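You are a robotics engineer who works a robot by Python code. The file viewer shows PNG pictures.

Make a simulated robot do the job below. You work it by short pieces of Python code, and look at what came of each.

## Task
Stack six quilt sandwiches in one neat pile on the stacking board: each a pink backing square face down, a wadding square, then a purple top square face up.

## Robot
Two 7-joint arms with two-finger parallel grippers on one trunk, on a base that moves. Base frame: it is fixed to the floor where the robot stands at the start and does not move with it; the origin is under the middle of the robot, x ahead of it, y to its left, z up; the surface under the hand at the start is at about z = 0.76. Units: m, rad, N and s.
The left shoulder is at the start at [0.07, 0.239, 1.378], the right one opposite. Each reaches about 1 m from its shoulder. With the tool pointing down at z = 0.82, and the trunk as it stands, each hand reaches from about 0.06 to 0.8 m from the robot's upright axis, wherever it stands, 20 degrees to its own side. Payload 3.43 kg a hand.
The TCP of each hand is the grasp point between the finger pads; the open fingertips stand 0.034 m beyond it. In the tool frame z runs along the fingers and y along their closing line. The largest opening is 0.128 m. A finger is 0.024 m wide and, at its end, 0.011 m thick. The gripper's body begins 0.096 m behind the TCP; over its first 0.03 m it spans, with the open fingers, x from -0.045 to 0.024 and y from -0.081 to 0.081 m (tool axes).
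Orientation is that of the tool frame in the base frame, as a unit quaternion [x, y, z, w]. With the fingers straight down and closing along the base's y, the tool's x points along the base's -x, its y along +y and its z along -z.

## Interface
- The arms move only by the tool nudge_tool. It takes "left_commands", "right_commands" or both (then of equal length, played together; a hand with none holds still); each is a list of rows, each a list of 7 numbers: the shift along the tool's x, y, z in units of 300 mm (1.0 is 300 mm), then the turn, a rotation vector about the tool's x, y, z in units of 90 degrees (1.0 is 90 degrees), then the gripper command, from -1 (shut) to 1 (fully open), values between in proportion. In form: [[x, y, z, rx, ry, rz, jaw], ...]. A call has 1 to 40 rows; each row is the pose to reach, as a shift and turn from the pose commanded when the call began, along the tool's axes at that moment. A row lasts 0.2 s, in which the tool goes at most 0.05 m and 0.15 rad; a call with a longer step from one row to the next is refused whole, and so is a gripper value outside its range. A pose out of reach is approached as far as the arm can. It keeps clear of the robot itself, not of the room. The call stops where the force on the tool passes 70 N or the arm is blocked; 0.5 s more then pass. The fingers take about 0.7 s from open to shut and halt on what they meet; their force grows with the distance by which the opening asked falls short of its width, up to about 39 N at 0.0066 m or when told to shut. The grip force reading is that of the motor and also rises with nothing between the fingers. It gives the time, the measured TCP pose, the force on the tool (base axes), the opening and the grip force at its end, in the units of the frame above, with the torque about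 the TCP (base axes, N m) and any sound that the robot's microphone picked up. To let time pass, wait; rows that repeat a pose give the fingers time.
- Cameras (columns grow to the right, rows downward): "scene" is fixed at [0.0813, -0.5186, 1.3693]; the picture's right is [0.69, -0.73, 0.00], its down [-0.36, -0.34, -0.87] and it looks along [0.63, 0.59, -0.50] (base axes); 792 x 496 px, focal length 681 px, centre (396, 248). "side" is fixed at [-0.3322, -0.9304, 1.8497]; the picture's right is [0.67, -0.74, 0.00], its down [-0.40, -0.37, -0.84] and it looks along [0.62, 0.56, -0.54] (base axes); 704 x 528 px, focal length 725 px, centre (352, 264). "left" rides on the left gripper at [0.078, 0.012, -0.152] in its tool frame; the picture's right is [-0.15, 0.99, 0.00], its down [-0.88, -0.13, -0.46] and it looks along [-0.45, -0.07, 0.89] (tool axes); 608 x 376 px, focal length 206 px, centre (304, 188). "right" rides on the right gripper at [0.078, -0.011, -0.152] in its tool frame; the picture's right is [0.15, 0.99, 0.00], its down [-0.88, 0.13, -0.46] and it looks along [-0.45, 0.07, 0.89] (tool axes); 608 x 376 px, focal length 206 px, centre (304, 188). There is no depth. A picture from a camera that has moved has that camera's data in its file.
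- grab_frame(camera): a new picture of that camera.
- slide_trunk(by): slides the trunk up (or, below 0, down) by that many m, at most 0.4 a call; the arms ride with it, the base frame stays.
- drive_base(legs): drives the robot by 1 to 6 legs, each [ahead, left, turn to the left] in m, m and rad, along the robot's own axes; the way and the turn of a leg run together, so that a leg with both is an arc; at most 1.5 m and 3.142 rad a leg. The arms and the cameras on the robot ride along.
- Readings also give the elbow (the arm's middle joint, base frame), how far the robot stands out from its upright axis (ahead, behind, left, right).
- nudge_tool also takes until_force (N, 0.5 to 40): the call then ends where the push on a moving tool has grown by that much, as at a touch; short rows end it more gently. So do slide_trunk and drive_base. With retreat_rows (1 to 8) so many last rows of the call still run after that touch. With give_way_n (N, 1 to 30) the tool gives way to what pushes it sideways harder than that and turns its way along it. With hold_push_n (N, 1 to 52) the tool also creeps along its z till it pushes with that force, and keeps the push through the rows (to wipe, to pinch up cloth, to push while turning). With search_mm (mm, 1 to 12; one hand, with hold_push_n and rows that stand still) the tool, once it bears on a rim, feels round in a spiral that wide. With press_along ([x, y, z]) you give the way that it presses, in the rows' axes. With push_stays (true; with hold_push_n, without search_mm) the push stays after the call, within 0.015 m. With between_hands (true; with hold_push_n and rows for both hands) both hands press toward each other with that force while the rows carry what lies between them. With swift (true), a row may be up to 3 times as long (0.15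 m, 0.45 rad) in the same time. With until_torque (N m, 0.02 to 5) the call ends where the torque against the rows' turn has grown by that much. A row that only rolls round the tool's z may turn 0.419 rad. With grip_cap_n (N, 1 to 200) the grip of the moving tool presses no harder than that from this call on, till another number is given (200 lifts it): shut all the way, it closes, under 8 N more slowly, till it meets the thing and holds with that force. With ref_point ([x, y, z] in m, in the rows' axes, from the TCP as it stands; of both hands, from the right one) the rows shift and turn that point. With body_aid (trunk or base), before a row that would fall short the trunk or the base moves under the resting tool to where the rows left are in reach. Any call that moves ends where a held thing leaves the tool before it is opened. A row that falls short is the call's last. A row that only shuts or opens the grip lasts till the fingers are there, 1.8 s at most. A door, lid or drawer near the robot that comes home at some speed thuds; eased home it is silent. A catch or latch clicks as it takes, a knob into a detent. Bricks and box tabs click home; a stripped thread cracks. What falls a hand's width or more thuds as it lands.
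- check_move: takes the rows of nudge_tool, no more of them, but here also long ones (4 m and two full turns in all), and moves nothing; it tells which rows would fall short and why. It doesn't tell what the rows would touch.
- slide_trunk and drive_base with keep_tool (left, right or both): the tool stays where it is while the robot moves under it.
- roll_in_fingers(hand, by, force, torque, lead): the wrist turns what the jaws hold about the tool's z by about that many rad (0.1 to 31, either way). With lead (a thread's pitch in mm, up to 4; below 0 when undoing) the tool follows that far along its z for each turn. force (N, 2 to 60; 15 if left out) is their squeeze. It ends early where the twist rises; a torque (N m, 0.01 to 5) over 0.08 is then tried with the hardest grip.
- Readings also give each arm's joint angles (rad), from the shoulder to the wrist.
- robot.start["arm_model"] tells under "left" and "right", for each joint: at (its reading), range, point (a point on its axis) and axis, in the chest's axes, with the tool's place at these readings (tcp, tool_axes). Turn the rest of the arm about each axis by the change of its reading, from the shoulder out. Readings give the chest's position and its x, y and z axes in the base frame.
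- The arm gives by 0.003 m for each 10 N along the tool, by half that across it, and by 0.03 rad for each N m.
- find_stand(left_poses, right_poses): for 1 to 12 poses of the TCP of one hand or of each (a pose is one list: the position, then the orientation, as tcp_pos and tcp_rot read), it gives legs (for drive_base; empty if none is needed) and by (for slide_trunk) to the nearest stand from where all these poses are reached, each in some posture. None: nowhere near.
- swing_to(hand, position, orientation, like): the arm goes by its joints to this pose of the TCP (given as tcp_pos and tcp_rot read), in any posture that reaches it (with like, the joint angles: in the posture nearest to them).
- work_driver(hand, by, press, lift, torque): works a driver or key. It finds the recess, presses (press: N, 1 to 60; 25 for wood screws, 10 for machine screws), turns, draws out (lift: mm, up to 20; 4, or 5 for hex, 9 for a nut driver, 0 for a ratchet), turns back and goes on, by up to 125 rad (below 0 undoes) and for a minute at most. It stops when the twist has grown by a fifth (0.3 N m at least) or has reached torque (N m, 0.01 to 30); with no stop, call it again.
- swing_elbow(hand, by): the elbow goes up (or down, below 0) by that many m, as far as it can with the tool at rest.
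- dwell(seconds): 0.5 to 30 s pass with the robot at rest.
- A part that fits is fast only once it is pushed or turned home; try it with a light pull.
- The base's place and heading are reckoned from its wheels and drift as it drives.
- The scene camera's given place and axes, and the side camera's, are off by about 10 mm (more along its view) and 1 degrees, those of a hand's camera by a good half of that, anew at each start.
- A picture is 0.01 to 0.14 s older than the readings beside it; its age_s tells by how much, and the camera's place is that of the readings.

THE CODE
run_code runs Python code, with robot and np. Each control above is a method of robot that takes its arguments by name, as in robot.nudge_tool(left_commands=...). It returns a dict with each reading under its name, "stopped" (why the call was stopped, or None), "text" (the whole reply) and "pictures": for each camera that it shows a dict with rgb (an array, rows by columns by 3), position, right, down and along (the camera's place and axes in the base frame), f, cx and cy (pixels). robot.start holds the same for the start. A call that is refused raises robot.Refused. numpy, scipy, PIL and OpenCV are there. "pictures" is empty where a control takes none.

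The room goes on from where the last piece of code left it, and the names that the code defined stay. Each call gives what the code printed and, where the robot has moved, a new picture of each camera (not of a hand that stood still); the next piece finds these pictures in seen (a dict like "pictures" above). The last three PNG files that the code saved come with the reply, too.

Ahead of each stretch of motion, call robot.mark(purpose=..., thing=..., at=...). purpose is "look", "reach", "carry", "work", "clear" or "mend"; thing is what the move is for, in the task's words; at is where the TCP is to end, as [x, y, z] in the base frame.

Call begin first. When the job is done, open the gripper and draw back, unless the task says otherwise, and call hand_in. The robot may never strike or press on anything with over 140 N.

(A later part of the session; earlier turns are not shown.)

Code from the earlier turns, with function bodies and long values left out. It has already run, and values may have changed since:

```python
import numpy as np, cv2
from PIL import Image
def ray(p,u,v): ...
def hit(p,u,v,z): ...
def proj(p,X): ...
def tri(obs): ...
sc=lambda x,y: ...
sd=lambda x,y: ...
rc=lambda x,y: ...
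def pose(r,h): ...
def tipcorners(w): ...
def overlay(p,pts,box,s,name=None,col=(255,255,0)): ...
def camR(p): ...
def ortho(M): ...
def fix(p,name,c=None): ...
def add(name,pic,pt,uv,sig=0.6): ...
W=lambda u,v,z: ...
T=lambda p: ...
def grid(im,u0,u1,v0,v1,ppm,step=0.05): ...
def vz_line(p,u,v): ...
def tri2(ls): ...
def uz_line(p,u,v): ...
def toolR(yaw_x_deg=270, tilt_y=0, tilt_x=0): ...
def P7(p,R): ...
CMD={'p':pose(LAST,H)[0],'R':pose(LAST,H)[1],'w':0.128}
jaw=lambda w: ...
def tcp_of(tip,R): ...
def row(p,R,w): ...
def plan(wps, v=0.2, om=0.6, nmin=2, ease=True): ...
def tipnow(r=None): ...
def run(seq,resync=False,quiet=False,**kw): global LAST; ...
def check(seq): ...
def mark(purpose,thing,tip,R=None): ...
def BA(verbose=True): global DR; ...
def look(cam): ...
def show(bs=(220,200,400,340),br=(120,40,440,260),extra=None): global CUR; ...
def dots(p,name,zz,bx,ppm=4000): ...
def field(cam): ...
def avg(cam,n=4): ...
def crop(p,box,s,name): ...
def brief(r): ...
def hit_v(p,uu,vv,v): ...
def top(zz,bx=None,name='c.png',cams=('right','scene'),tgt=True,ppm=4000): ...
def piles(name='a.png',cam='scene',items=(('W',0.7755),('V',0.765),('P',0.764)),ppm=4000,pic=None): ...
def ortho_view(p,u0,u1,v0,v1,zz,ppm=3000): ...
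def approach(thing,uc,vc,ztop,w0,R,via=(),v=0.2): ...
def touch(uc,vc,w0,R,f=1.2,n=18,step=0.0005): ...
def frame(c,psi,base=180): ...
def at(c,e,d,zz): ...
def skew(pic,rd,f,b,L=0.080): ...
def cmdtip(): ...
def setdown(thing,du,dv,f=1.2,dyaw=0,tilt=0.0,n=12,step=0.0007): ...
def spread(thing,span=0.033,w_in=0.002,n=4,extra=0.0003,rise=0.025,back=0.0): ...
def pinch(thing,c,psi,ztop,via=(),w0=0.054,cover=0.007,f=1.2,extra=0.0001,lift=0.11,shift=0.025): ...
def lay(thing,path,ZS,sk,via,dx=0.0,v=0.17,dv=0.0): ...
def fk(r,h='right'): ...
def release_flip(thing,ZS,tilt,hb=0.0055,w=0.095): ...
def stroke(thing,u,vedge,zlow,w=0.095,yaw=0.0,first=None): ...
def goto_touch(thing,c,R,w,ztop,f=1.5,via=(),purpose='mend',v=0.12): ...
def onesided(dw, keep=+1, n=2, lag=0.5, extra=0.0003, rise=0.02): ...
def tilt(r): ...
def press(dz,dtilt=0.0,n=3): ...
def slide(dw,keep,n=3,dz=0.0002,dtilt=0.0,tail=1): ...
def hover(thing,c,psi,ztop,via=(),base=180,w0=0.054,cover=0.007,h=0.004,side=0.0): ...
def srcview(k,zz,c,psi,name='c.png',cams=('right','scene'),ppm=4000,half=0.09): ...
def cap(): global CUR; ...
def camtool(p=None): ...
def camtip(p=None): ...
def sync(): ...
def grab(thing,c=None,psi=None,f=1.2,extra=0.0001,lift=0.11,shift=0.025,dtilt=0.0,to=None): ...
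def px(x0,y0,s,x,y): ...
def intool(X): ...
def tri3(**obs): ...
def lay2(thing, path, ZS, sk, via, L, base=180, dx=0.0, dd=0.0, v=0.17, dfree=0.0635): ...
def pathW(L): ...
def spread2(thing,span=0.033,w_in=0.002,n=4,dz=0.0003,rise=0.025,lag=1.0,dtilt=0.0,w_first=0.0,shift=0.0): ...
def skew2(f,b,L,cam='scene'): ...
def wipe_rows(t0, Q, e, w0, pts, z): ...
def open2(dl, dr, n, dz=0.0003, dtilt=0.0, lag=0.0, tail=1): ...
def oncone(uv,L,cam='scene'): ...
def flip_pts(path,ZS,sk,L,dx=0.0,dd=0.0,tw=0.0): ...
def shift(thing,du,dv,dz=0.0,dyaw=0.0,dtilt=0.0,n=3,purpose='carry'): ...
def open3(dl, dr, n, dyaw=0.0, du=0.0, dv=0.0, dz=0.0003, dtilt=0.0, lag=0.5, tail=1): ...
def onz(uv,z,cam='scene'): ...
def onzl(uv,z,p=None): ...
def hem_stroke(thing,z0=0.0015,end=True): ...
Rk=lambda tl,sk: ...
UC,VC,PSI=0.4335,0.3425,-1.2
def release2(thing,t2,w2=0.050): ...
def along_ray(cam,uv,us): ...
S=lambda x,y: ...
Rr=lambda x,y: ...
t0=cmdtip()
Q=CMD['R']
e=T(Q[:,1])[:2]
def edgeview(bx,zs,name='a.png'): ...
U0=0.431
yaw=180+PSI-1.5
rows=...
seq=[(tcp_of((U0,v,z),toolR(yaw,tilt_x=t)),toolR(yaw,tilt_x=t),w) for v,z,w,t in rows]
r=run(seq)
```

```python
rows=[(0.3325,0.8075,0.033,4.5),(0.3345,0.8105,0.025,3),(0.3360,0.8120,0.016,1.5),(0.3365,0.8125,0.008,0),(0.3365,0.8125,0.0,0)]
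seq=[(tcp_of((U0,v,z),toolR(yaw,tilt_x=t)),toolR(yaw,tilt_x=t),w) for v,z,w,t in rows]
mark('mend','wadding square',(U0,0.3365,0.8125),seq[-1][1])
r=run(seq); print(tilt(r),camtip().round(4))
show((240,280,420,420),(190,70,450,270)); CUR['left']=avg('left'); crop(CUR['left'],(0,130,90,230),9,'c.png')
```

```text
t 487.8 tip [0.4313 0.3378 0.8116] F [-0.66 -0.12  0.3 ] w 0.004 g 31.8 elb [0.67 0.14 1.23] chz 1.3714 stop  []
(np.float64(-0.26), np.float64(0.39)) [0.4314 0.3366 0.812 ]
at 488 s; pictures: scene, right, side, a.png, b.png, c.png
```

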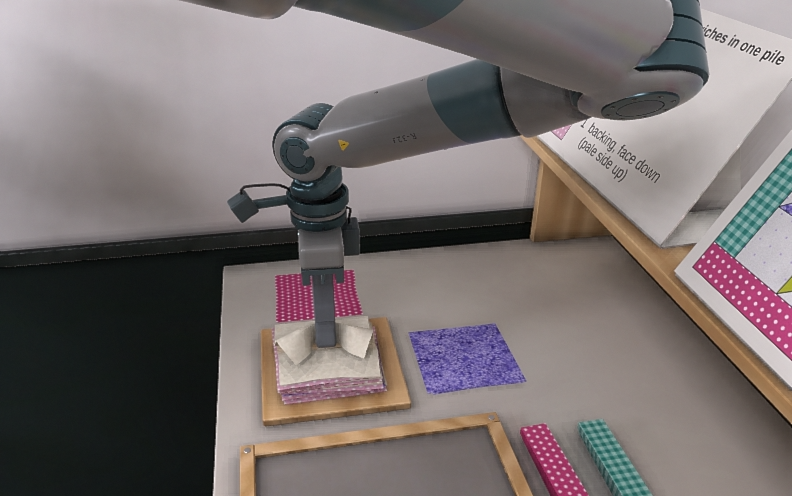

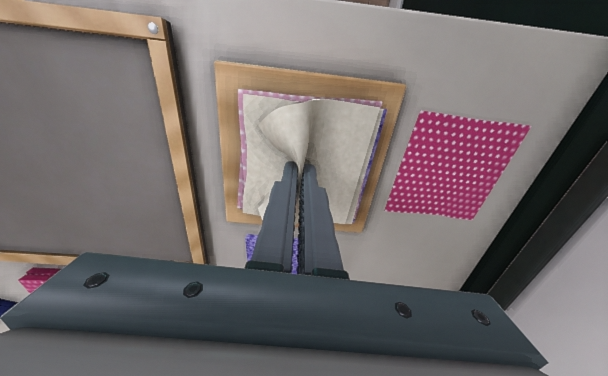

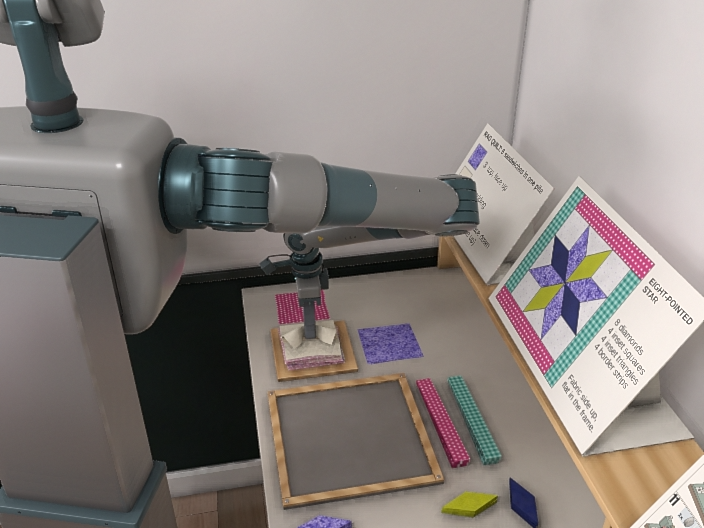

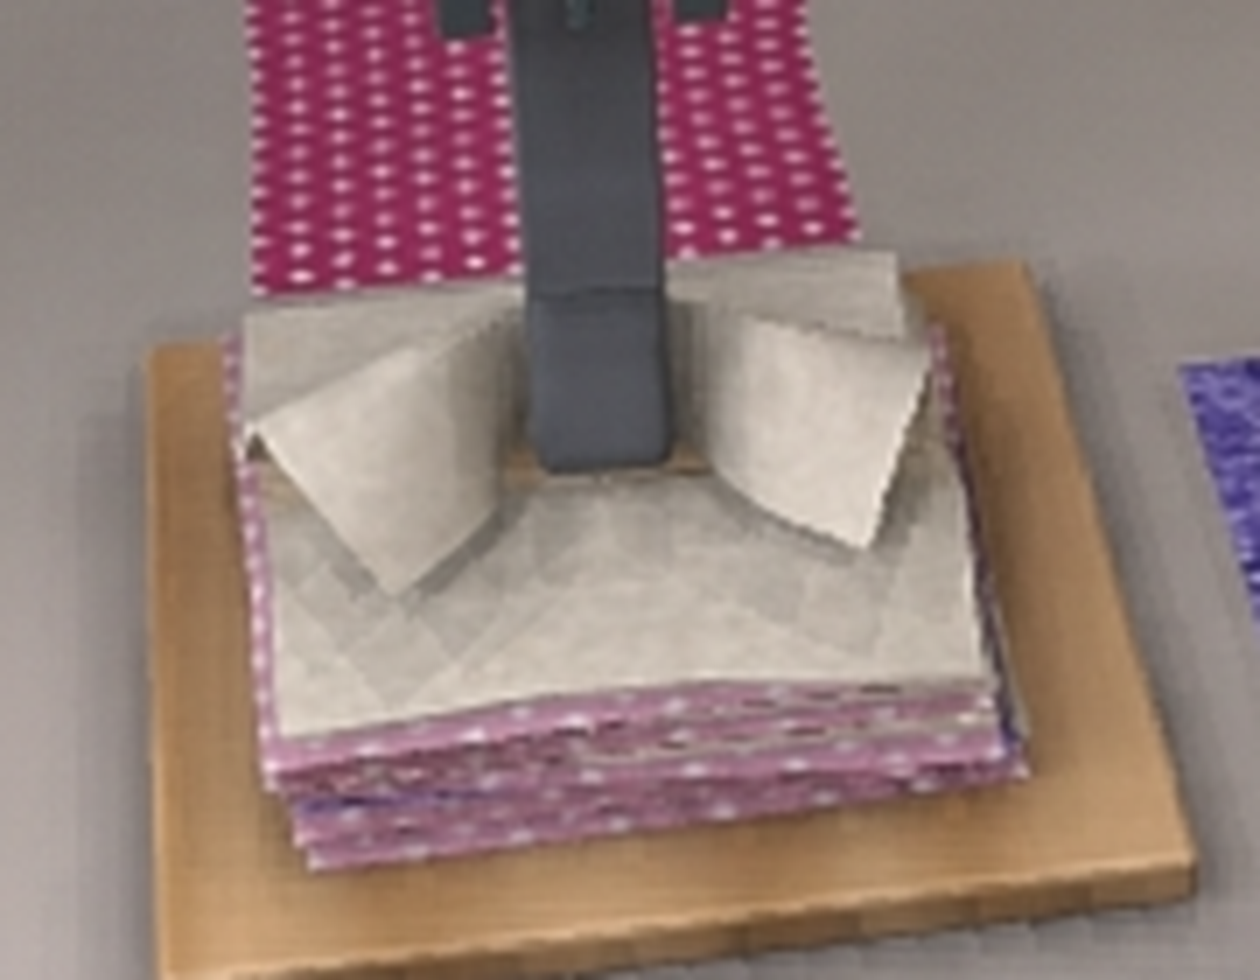

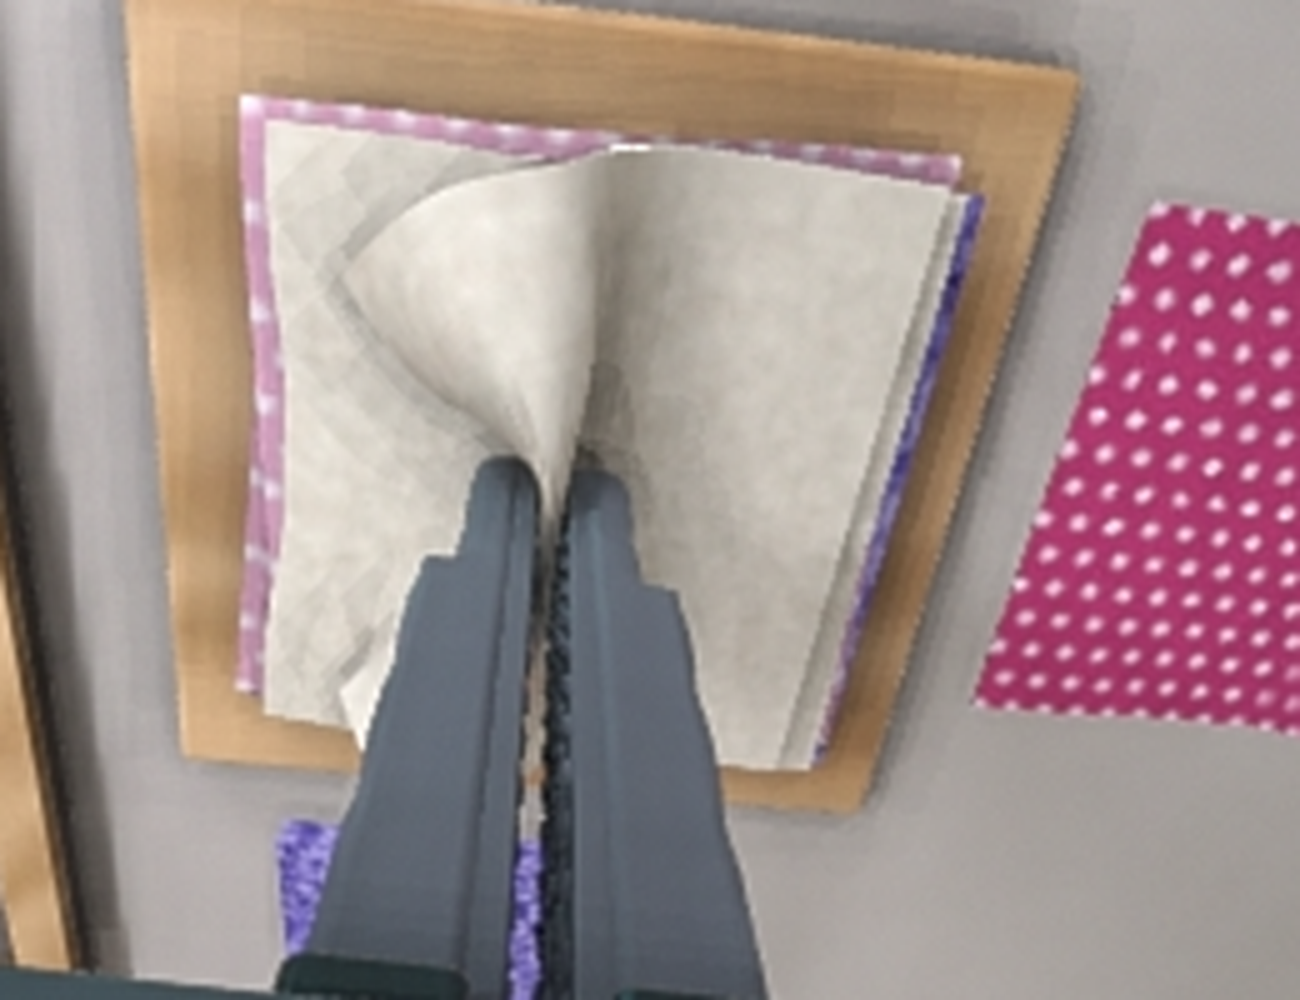

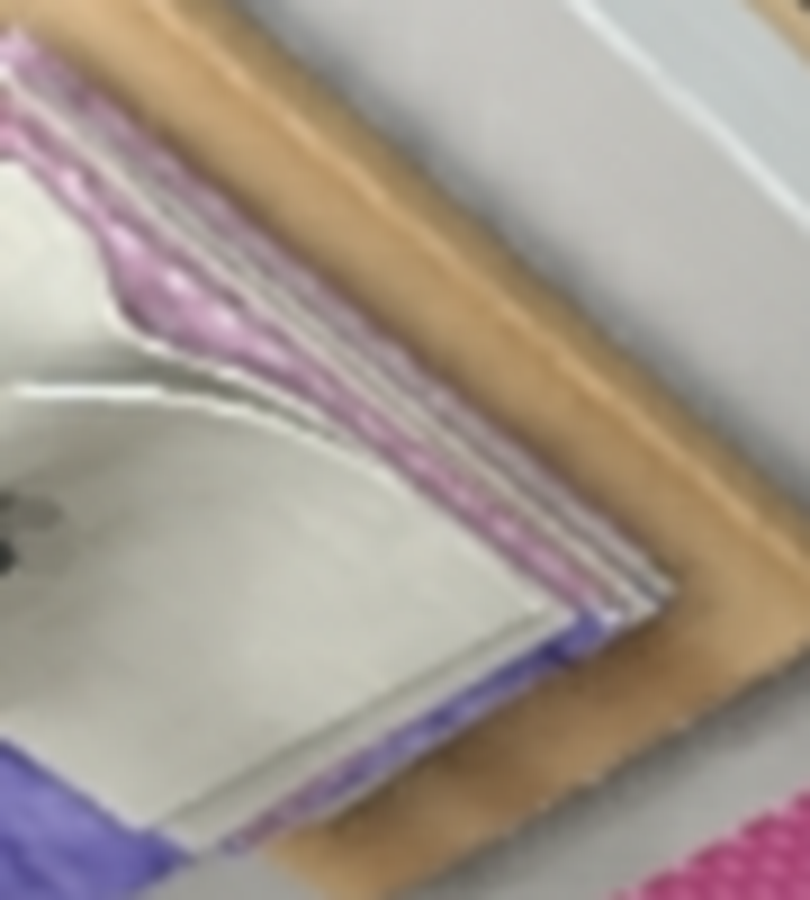

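```python
sync(); Q=CMD['R']; t0=cmdtip(); Lg=0.072; C=np.array((0.612,0.485)); ZT=0.7598
P_=[((C[0],C[1]+min(d,0.045),ZT+h),toolR(180,tilt_x=tl),0.0) for d,h,tl in pathW(Lg)]
seq=plan([((t0[0],t0[1]+0.006,0.838),Q,0.0),((t0[0]+0.004,t0[1]+0.035,0.888),Q,0.0),((0.53,0.46,0.89),toolR(180),0.0)]+P_[:2],v=0.15)+[(tcp_of(t,R),R,w) for t,R,w in P_[2:-1]]
txt=check(seq); print(txt[:200])
if 'every row' in txt:
    mark('mend','wadding square',P_[-2][0],P_[-2][1]); r=run(seq); print(camtip().round(4))
show((250,240,520,420),(170,70,450,270))
```

```text
every row is in reach
t 492.0 tip [0.6136 0.4778 0.7683] F [0.3 0.6 1.1] w 0.004 g 32.3 elb [0.63 0.2  1.22] chz 1.3733 stop  []
[0.6126 0.4768 0.7689]
at 492 s; pictures: scene, right, side, a.png, b.png
```

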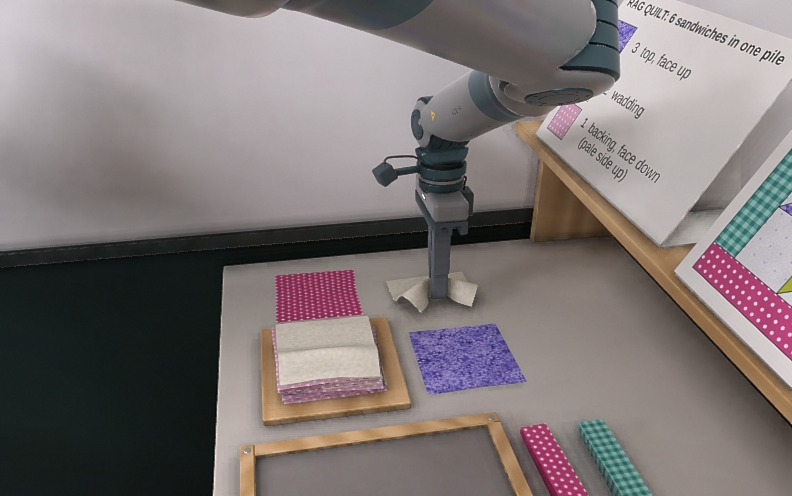

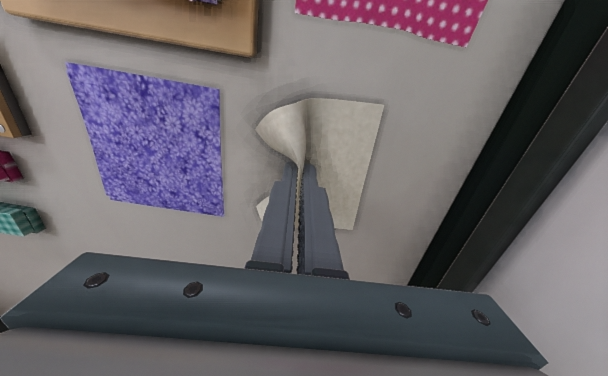

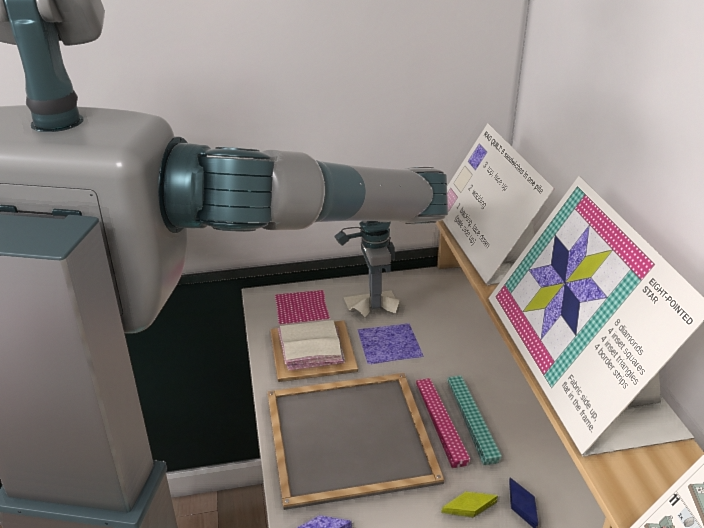

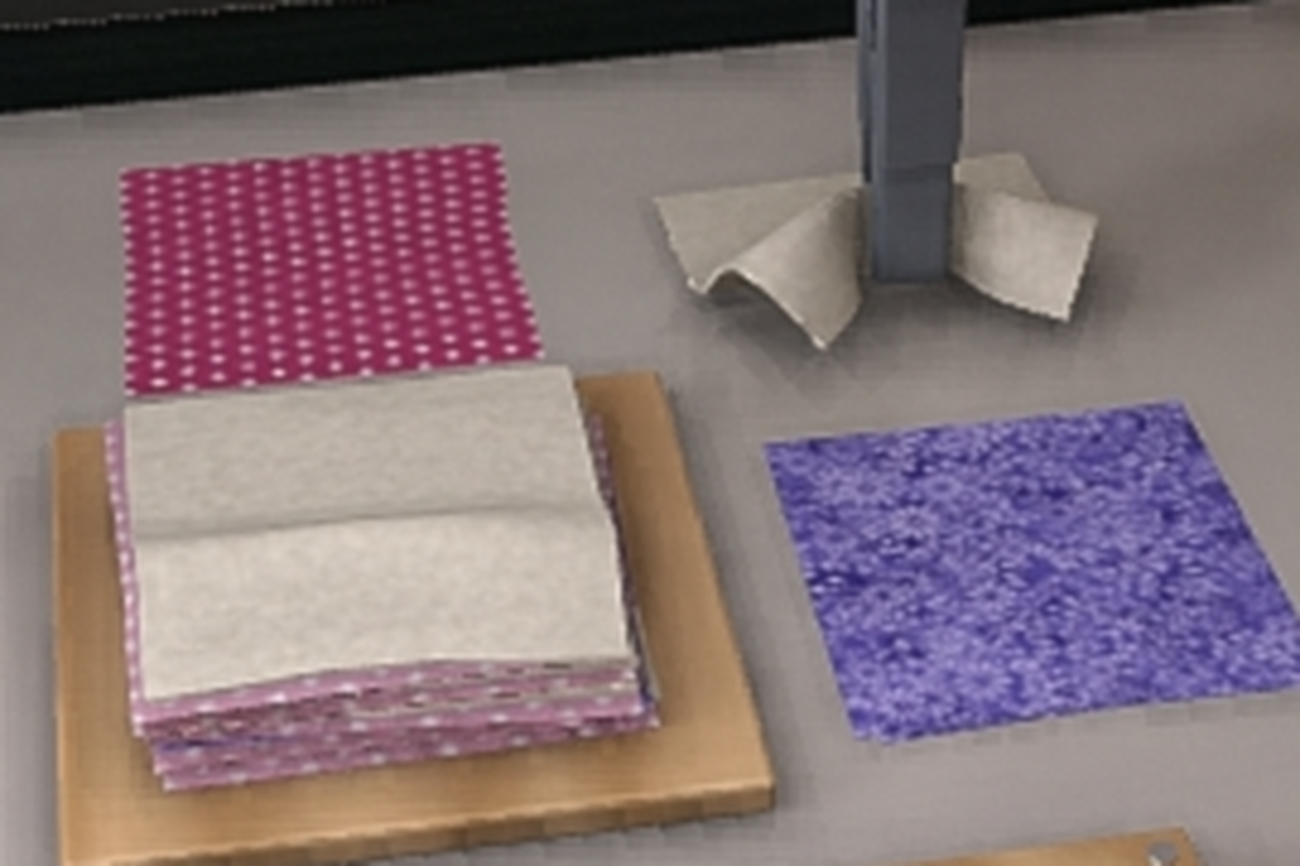

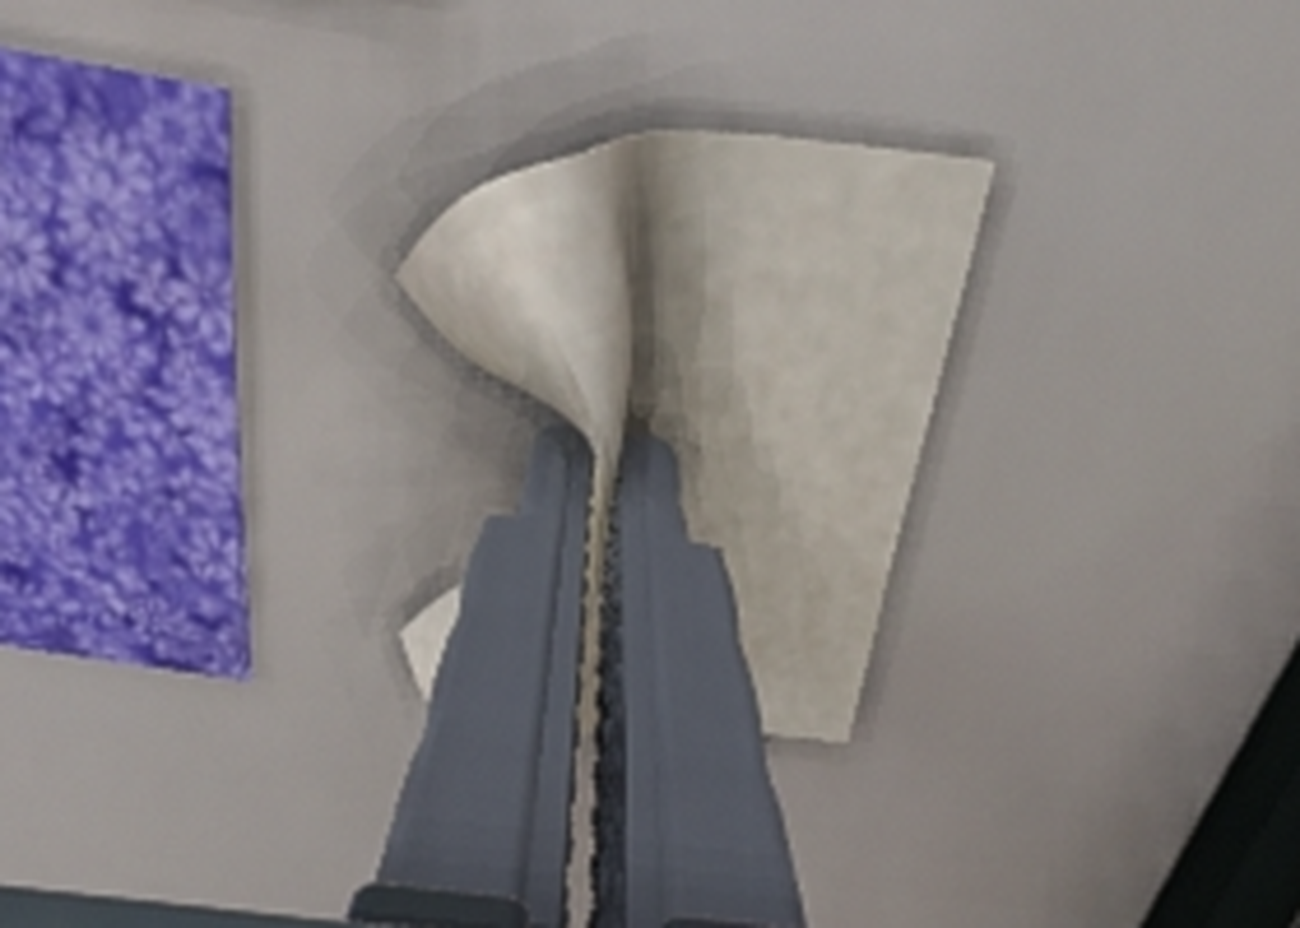

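```python
sync(); t0=cmdtip(); Q0=CMD['R']; seq=[]; n=8
for k in range(1,n+2):
    a=min(k,n)/n; b=min(max(k-0.5,0),n)/n; c=min(k,3)/3
    Q=toolR(180,tilt_x=4*(1-c))
    seq.append((tcp_of((t0[0],t0[1]+0.002*c-0.028*a,t0[2]-(t0[2]-0.7645)*c),Q),Q,0.004+0.058*b))
mark('clear','wadding square',T(seq[-1][0]+0.034*Q[:,2]),Q)
r=run(seq); print(tilt(r),camtip().round(4))
show((250,240,520,420),(170,70,450,270)); top(0.7935,cams=('scene',))
```

```text
t 494.1 tip [0.612  0.4519 0.7623] F [-0.36  0.48 -0.6 ] w 0.062 g 0.1 elb [0.66 0.17 1.22] chz 1.3733 stop  []
(np.float64(-0.51), np.float64(0.07)) [0.6123 0.4521 0.7643]
at 494 s; pictures: scene, right, side, a.png, b.png, c.png
```

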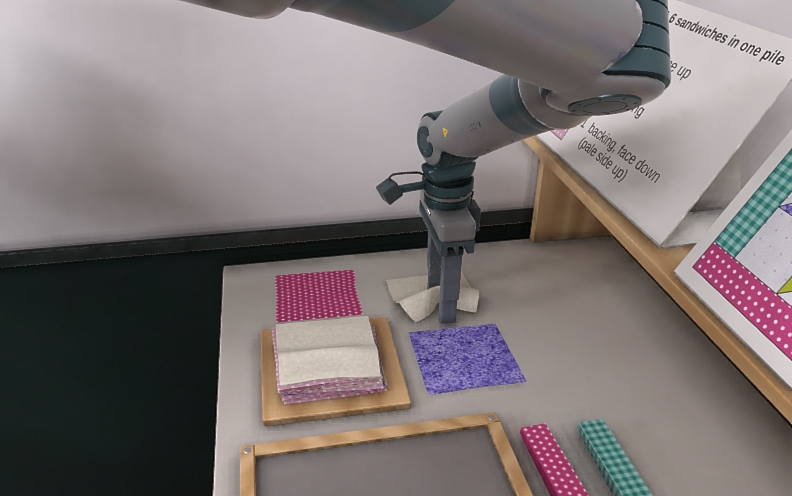

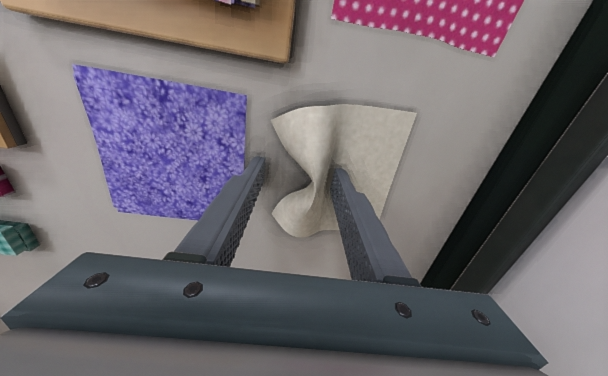

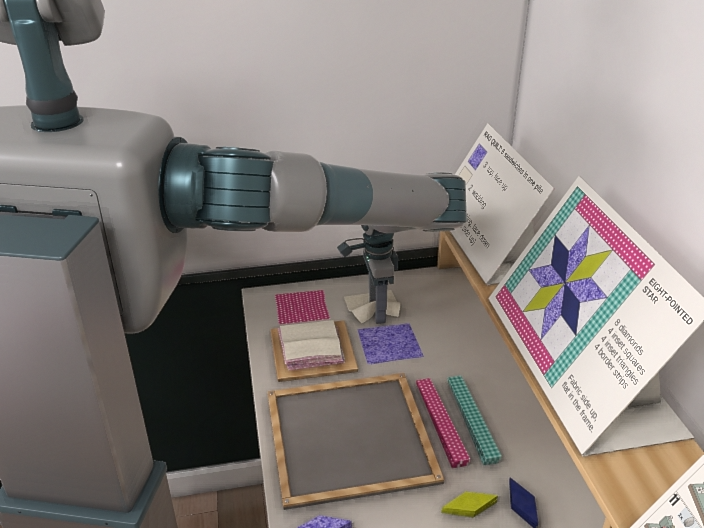

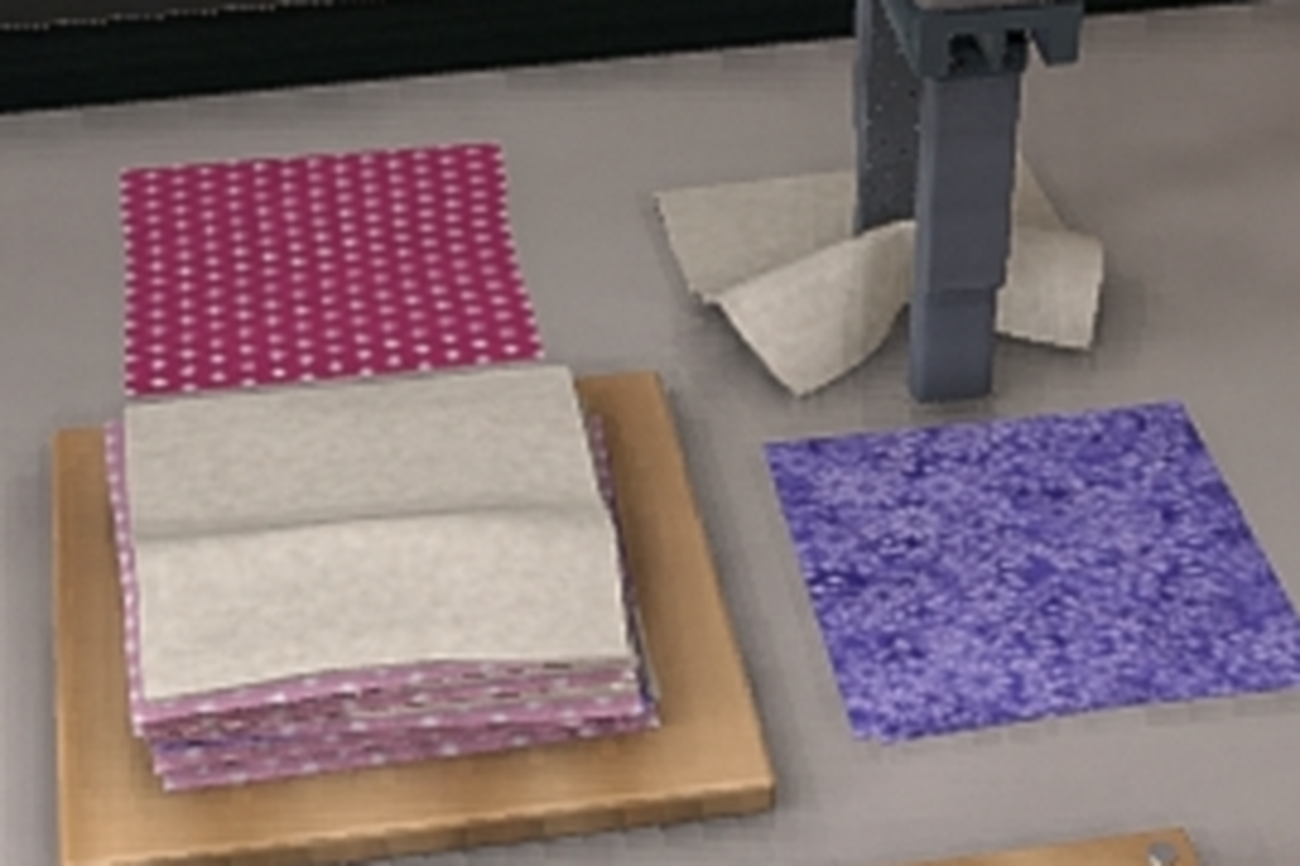

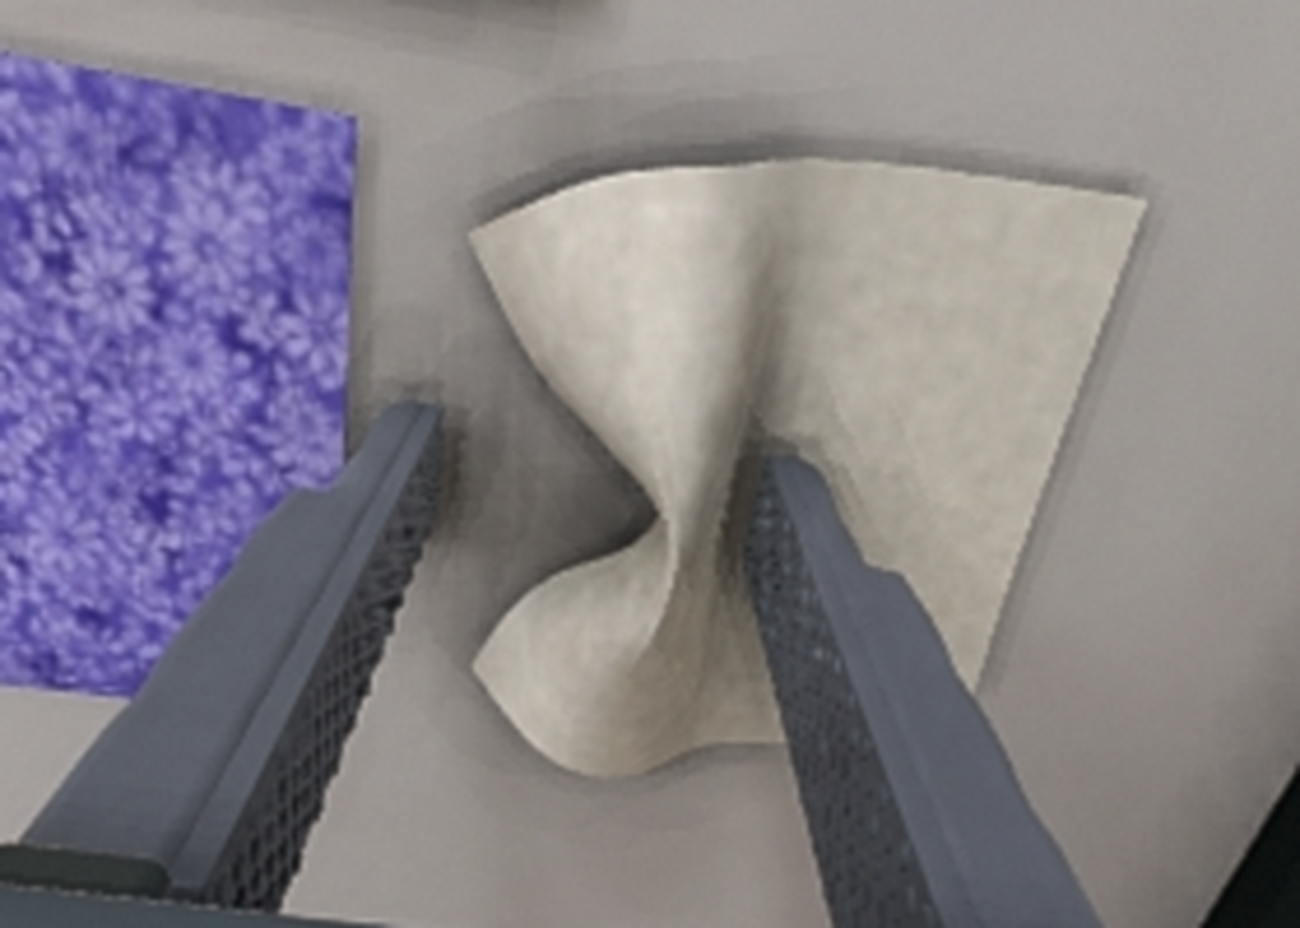

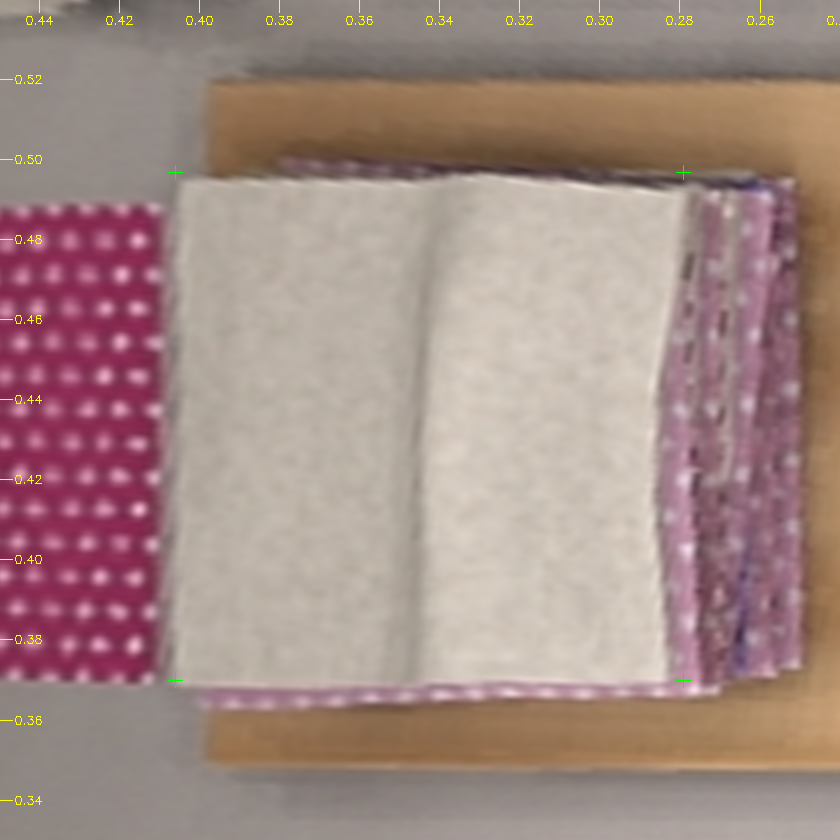

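```python
sync(); t0=cmdtip(); Q=toolR(180,tilt_x=0.8)
mark('mend','wadding square',(t0[0],t0[1]+0.02,0.763),Q)
r=run([(tcp_of(t0+[0,0,-0.0006*i],Q),Q,0.062) for i in range(0,5)],until_force=1.8); print(tilt(r),camtip().round(4))
CMD['w']=0.062
r=run(open2(0.038,0.0,7,dz=0.0,lag=0.5)); print(tilt(r),camtip().round(4))
show((330,240,520,360),(170,70,480,270))
```

```text
t 495.7 tip [0.6126 0.4519 0.7634] F [-0.02 -0.14  0.4 ] w 0.0618 g 0.0 elb [0.66 0.17 1.22] chz 1.3733 stop stopped in row 5 (right hand): the force on the tool changed by as muc []
(np.float64(0.51), np.float64(-0.07)) [0.6122 0.4514 0.7637]
t 498.1 tip [0.6129 0.4712 0.7629] F [-0.54  0.72  0.3 ] w 0.1004 g 0.4 elb [0.65 0.19 1.22] chz 1.3733 stop  []
(np.float64(0.54), np.float64(0.18)) [0.6123 0.471  0.7646]
at 498 s; pictures: scene, right, side, a.png, b.png
```

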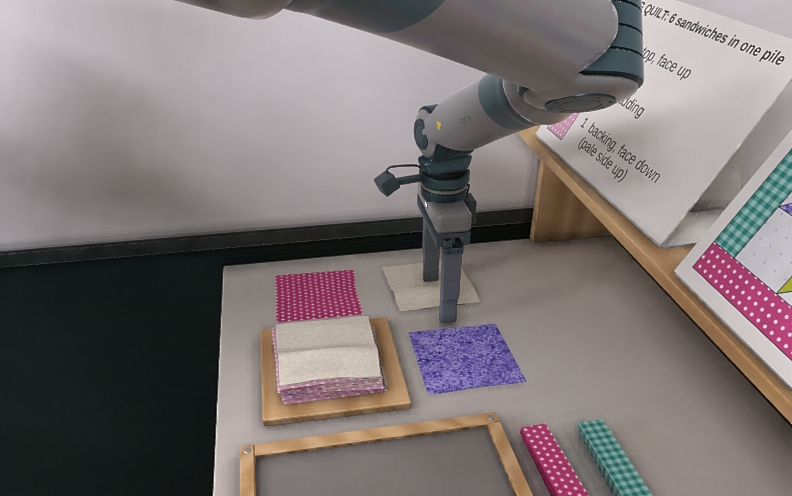

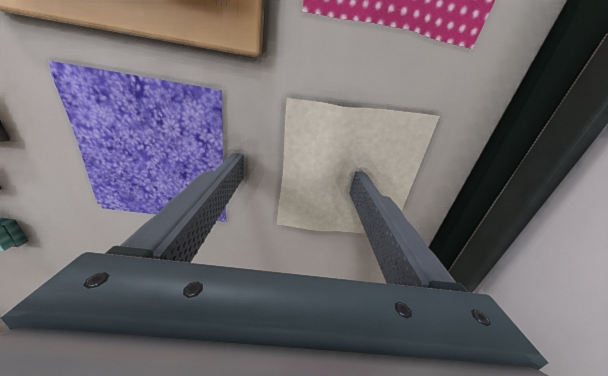

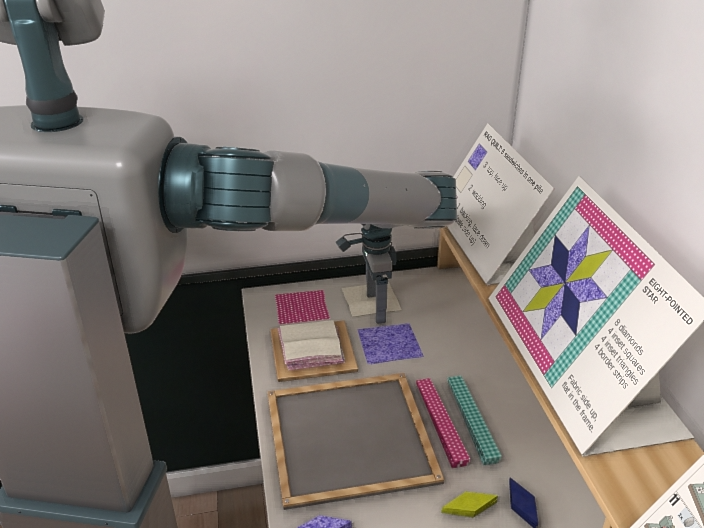

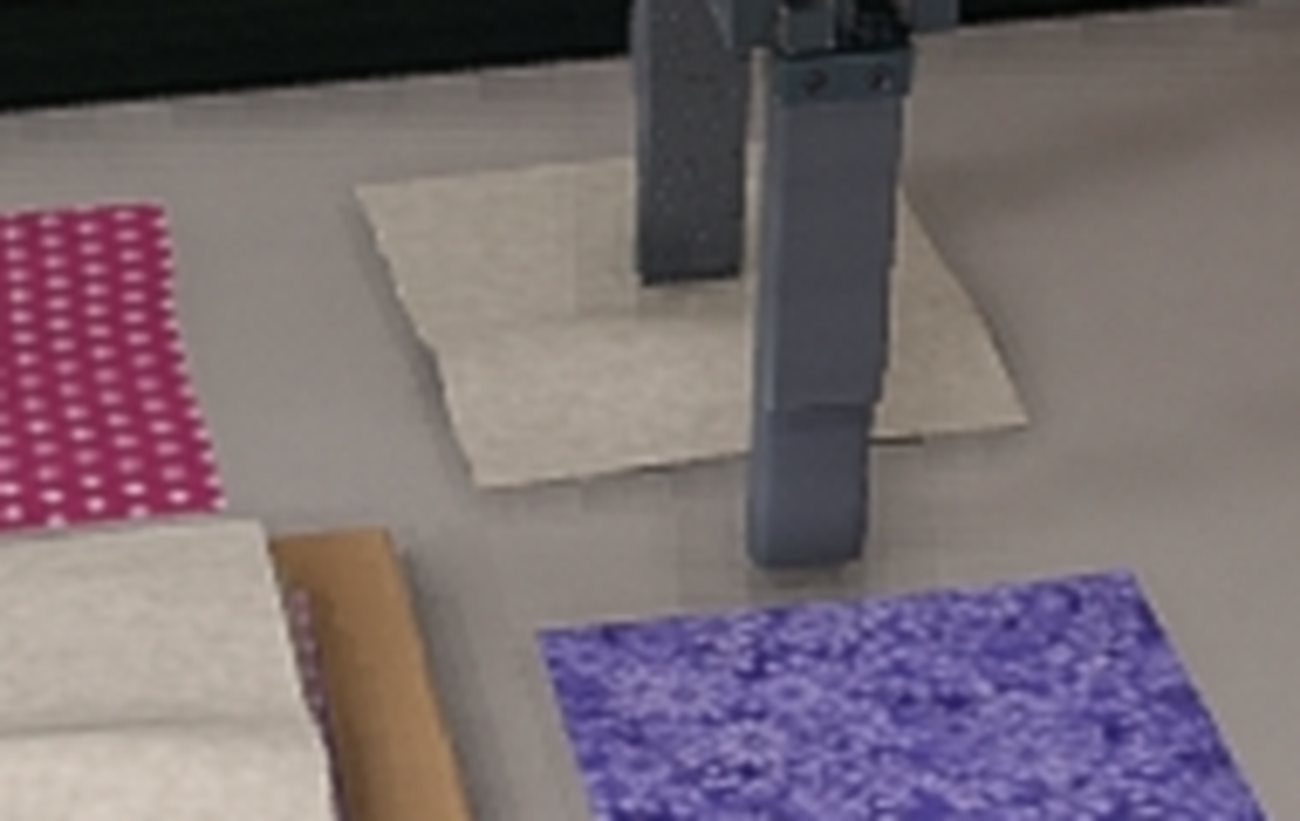

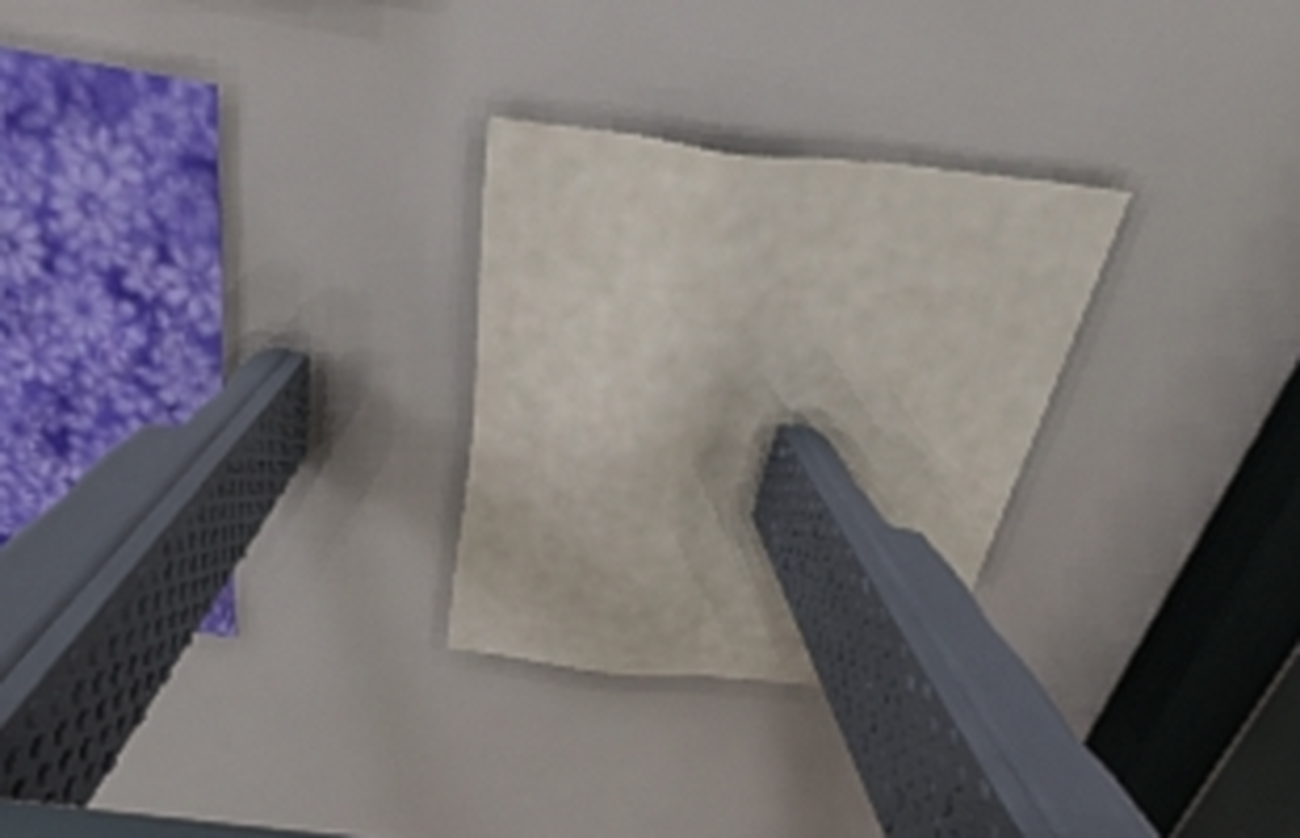

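```python
Q=toolR(180+PSI,tilt_x=0.3)
r=goto_touch('wadding square',(0.428,0.333),Q,0.058,0.7955,f=1.8,via=[((0.607,0.468,0.795),toolR(180),0.09),((0.53,0.40,0.826),Q,0.062),((0.445,0.342,0.817),Q,0.058)],v=0.2)
print(tilt(r),camtip().round(4))
if r['stopped']:
    CMD['w']=0.058; r=run(open2(0.001,0.009,3,dz=0.0005,lag=0.5)); print(tilt(r),camtip().round(4))
show((240,280,420,420),(190,70,450,270)); top(0.7935)
```

```text
t 500.5 tip [0.4261 0.332  0.8007] F [-0.18  0.74 -0.6 ] w 0.058 g 0.1 elb [0.67 0.14 1.21] chz 1.3739 stop  []
t 503.1 tip [0.429  0.3341 0.7939] F [0.24 1.18 0.8 ] w 0.058 g 0.0 elb [0.67 0.14 1.21] chz 1.3739 stop stopped in row 10 (right hand): the force on the tool changed by as mu []
(np.float64(0.33), np.float64(-0.25)) [0.4282 0.3336 0.7956]
t 504.0 tip [0.4288 0.3311 0.7946] F [0.74 1.18 2.  ] w 0.0662 g 0.0 elb [0.67 0.14 1.21] chz 1.3739 stop  []
(np.float64(0.33), np.float64(-0.25)) [0.4282 0.3292 0.7933]
at 504 s; pictures: scene, right, side, a.png, b.png, c.png
```

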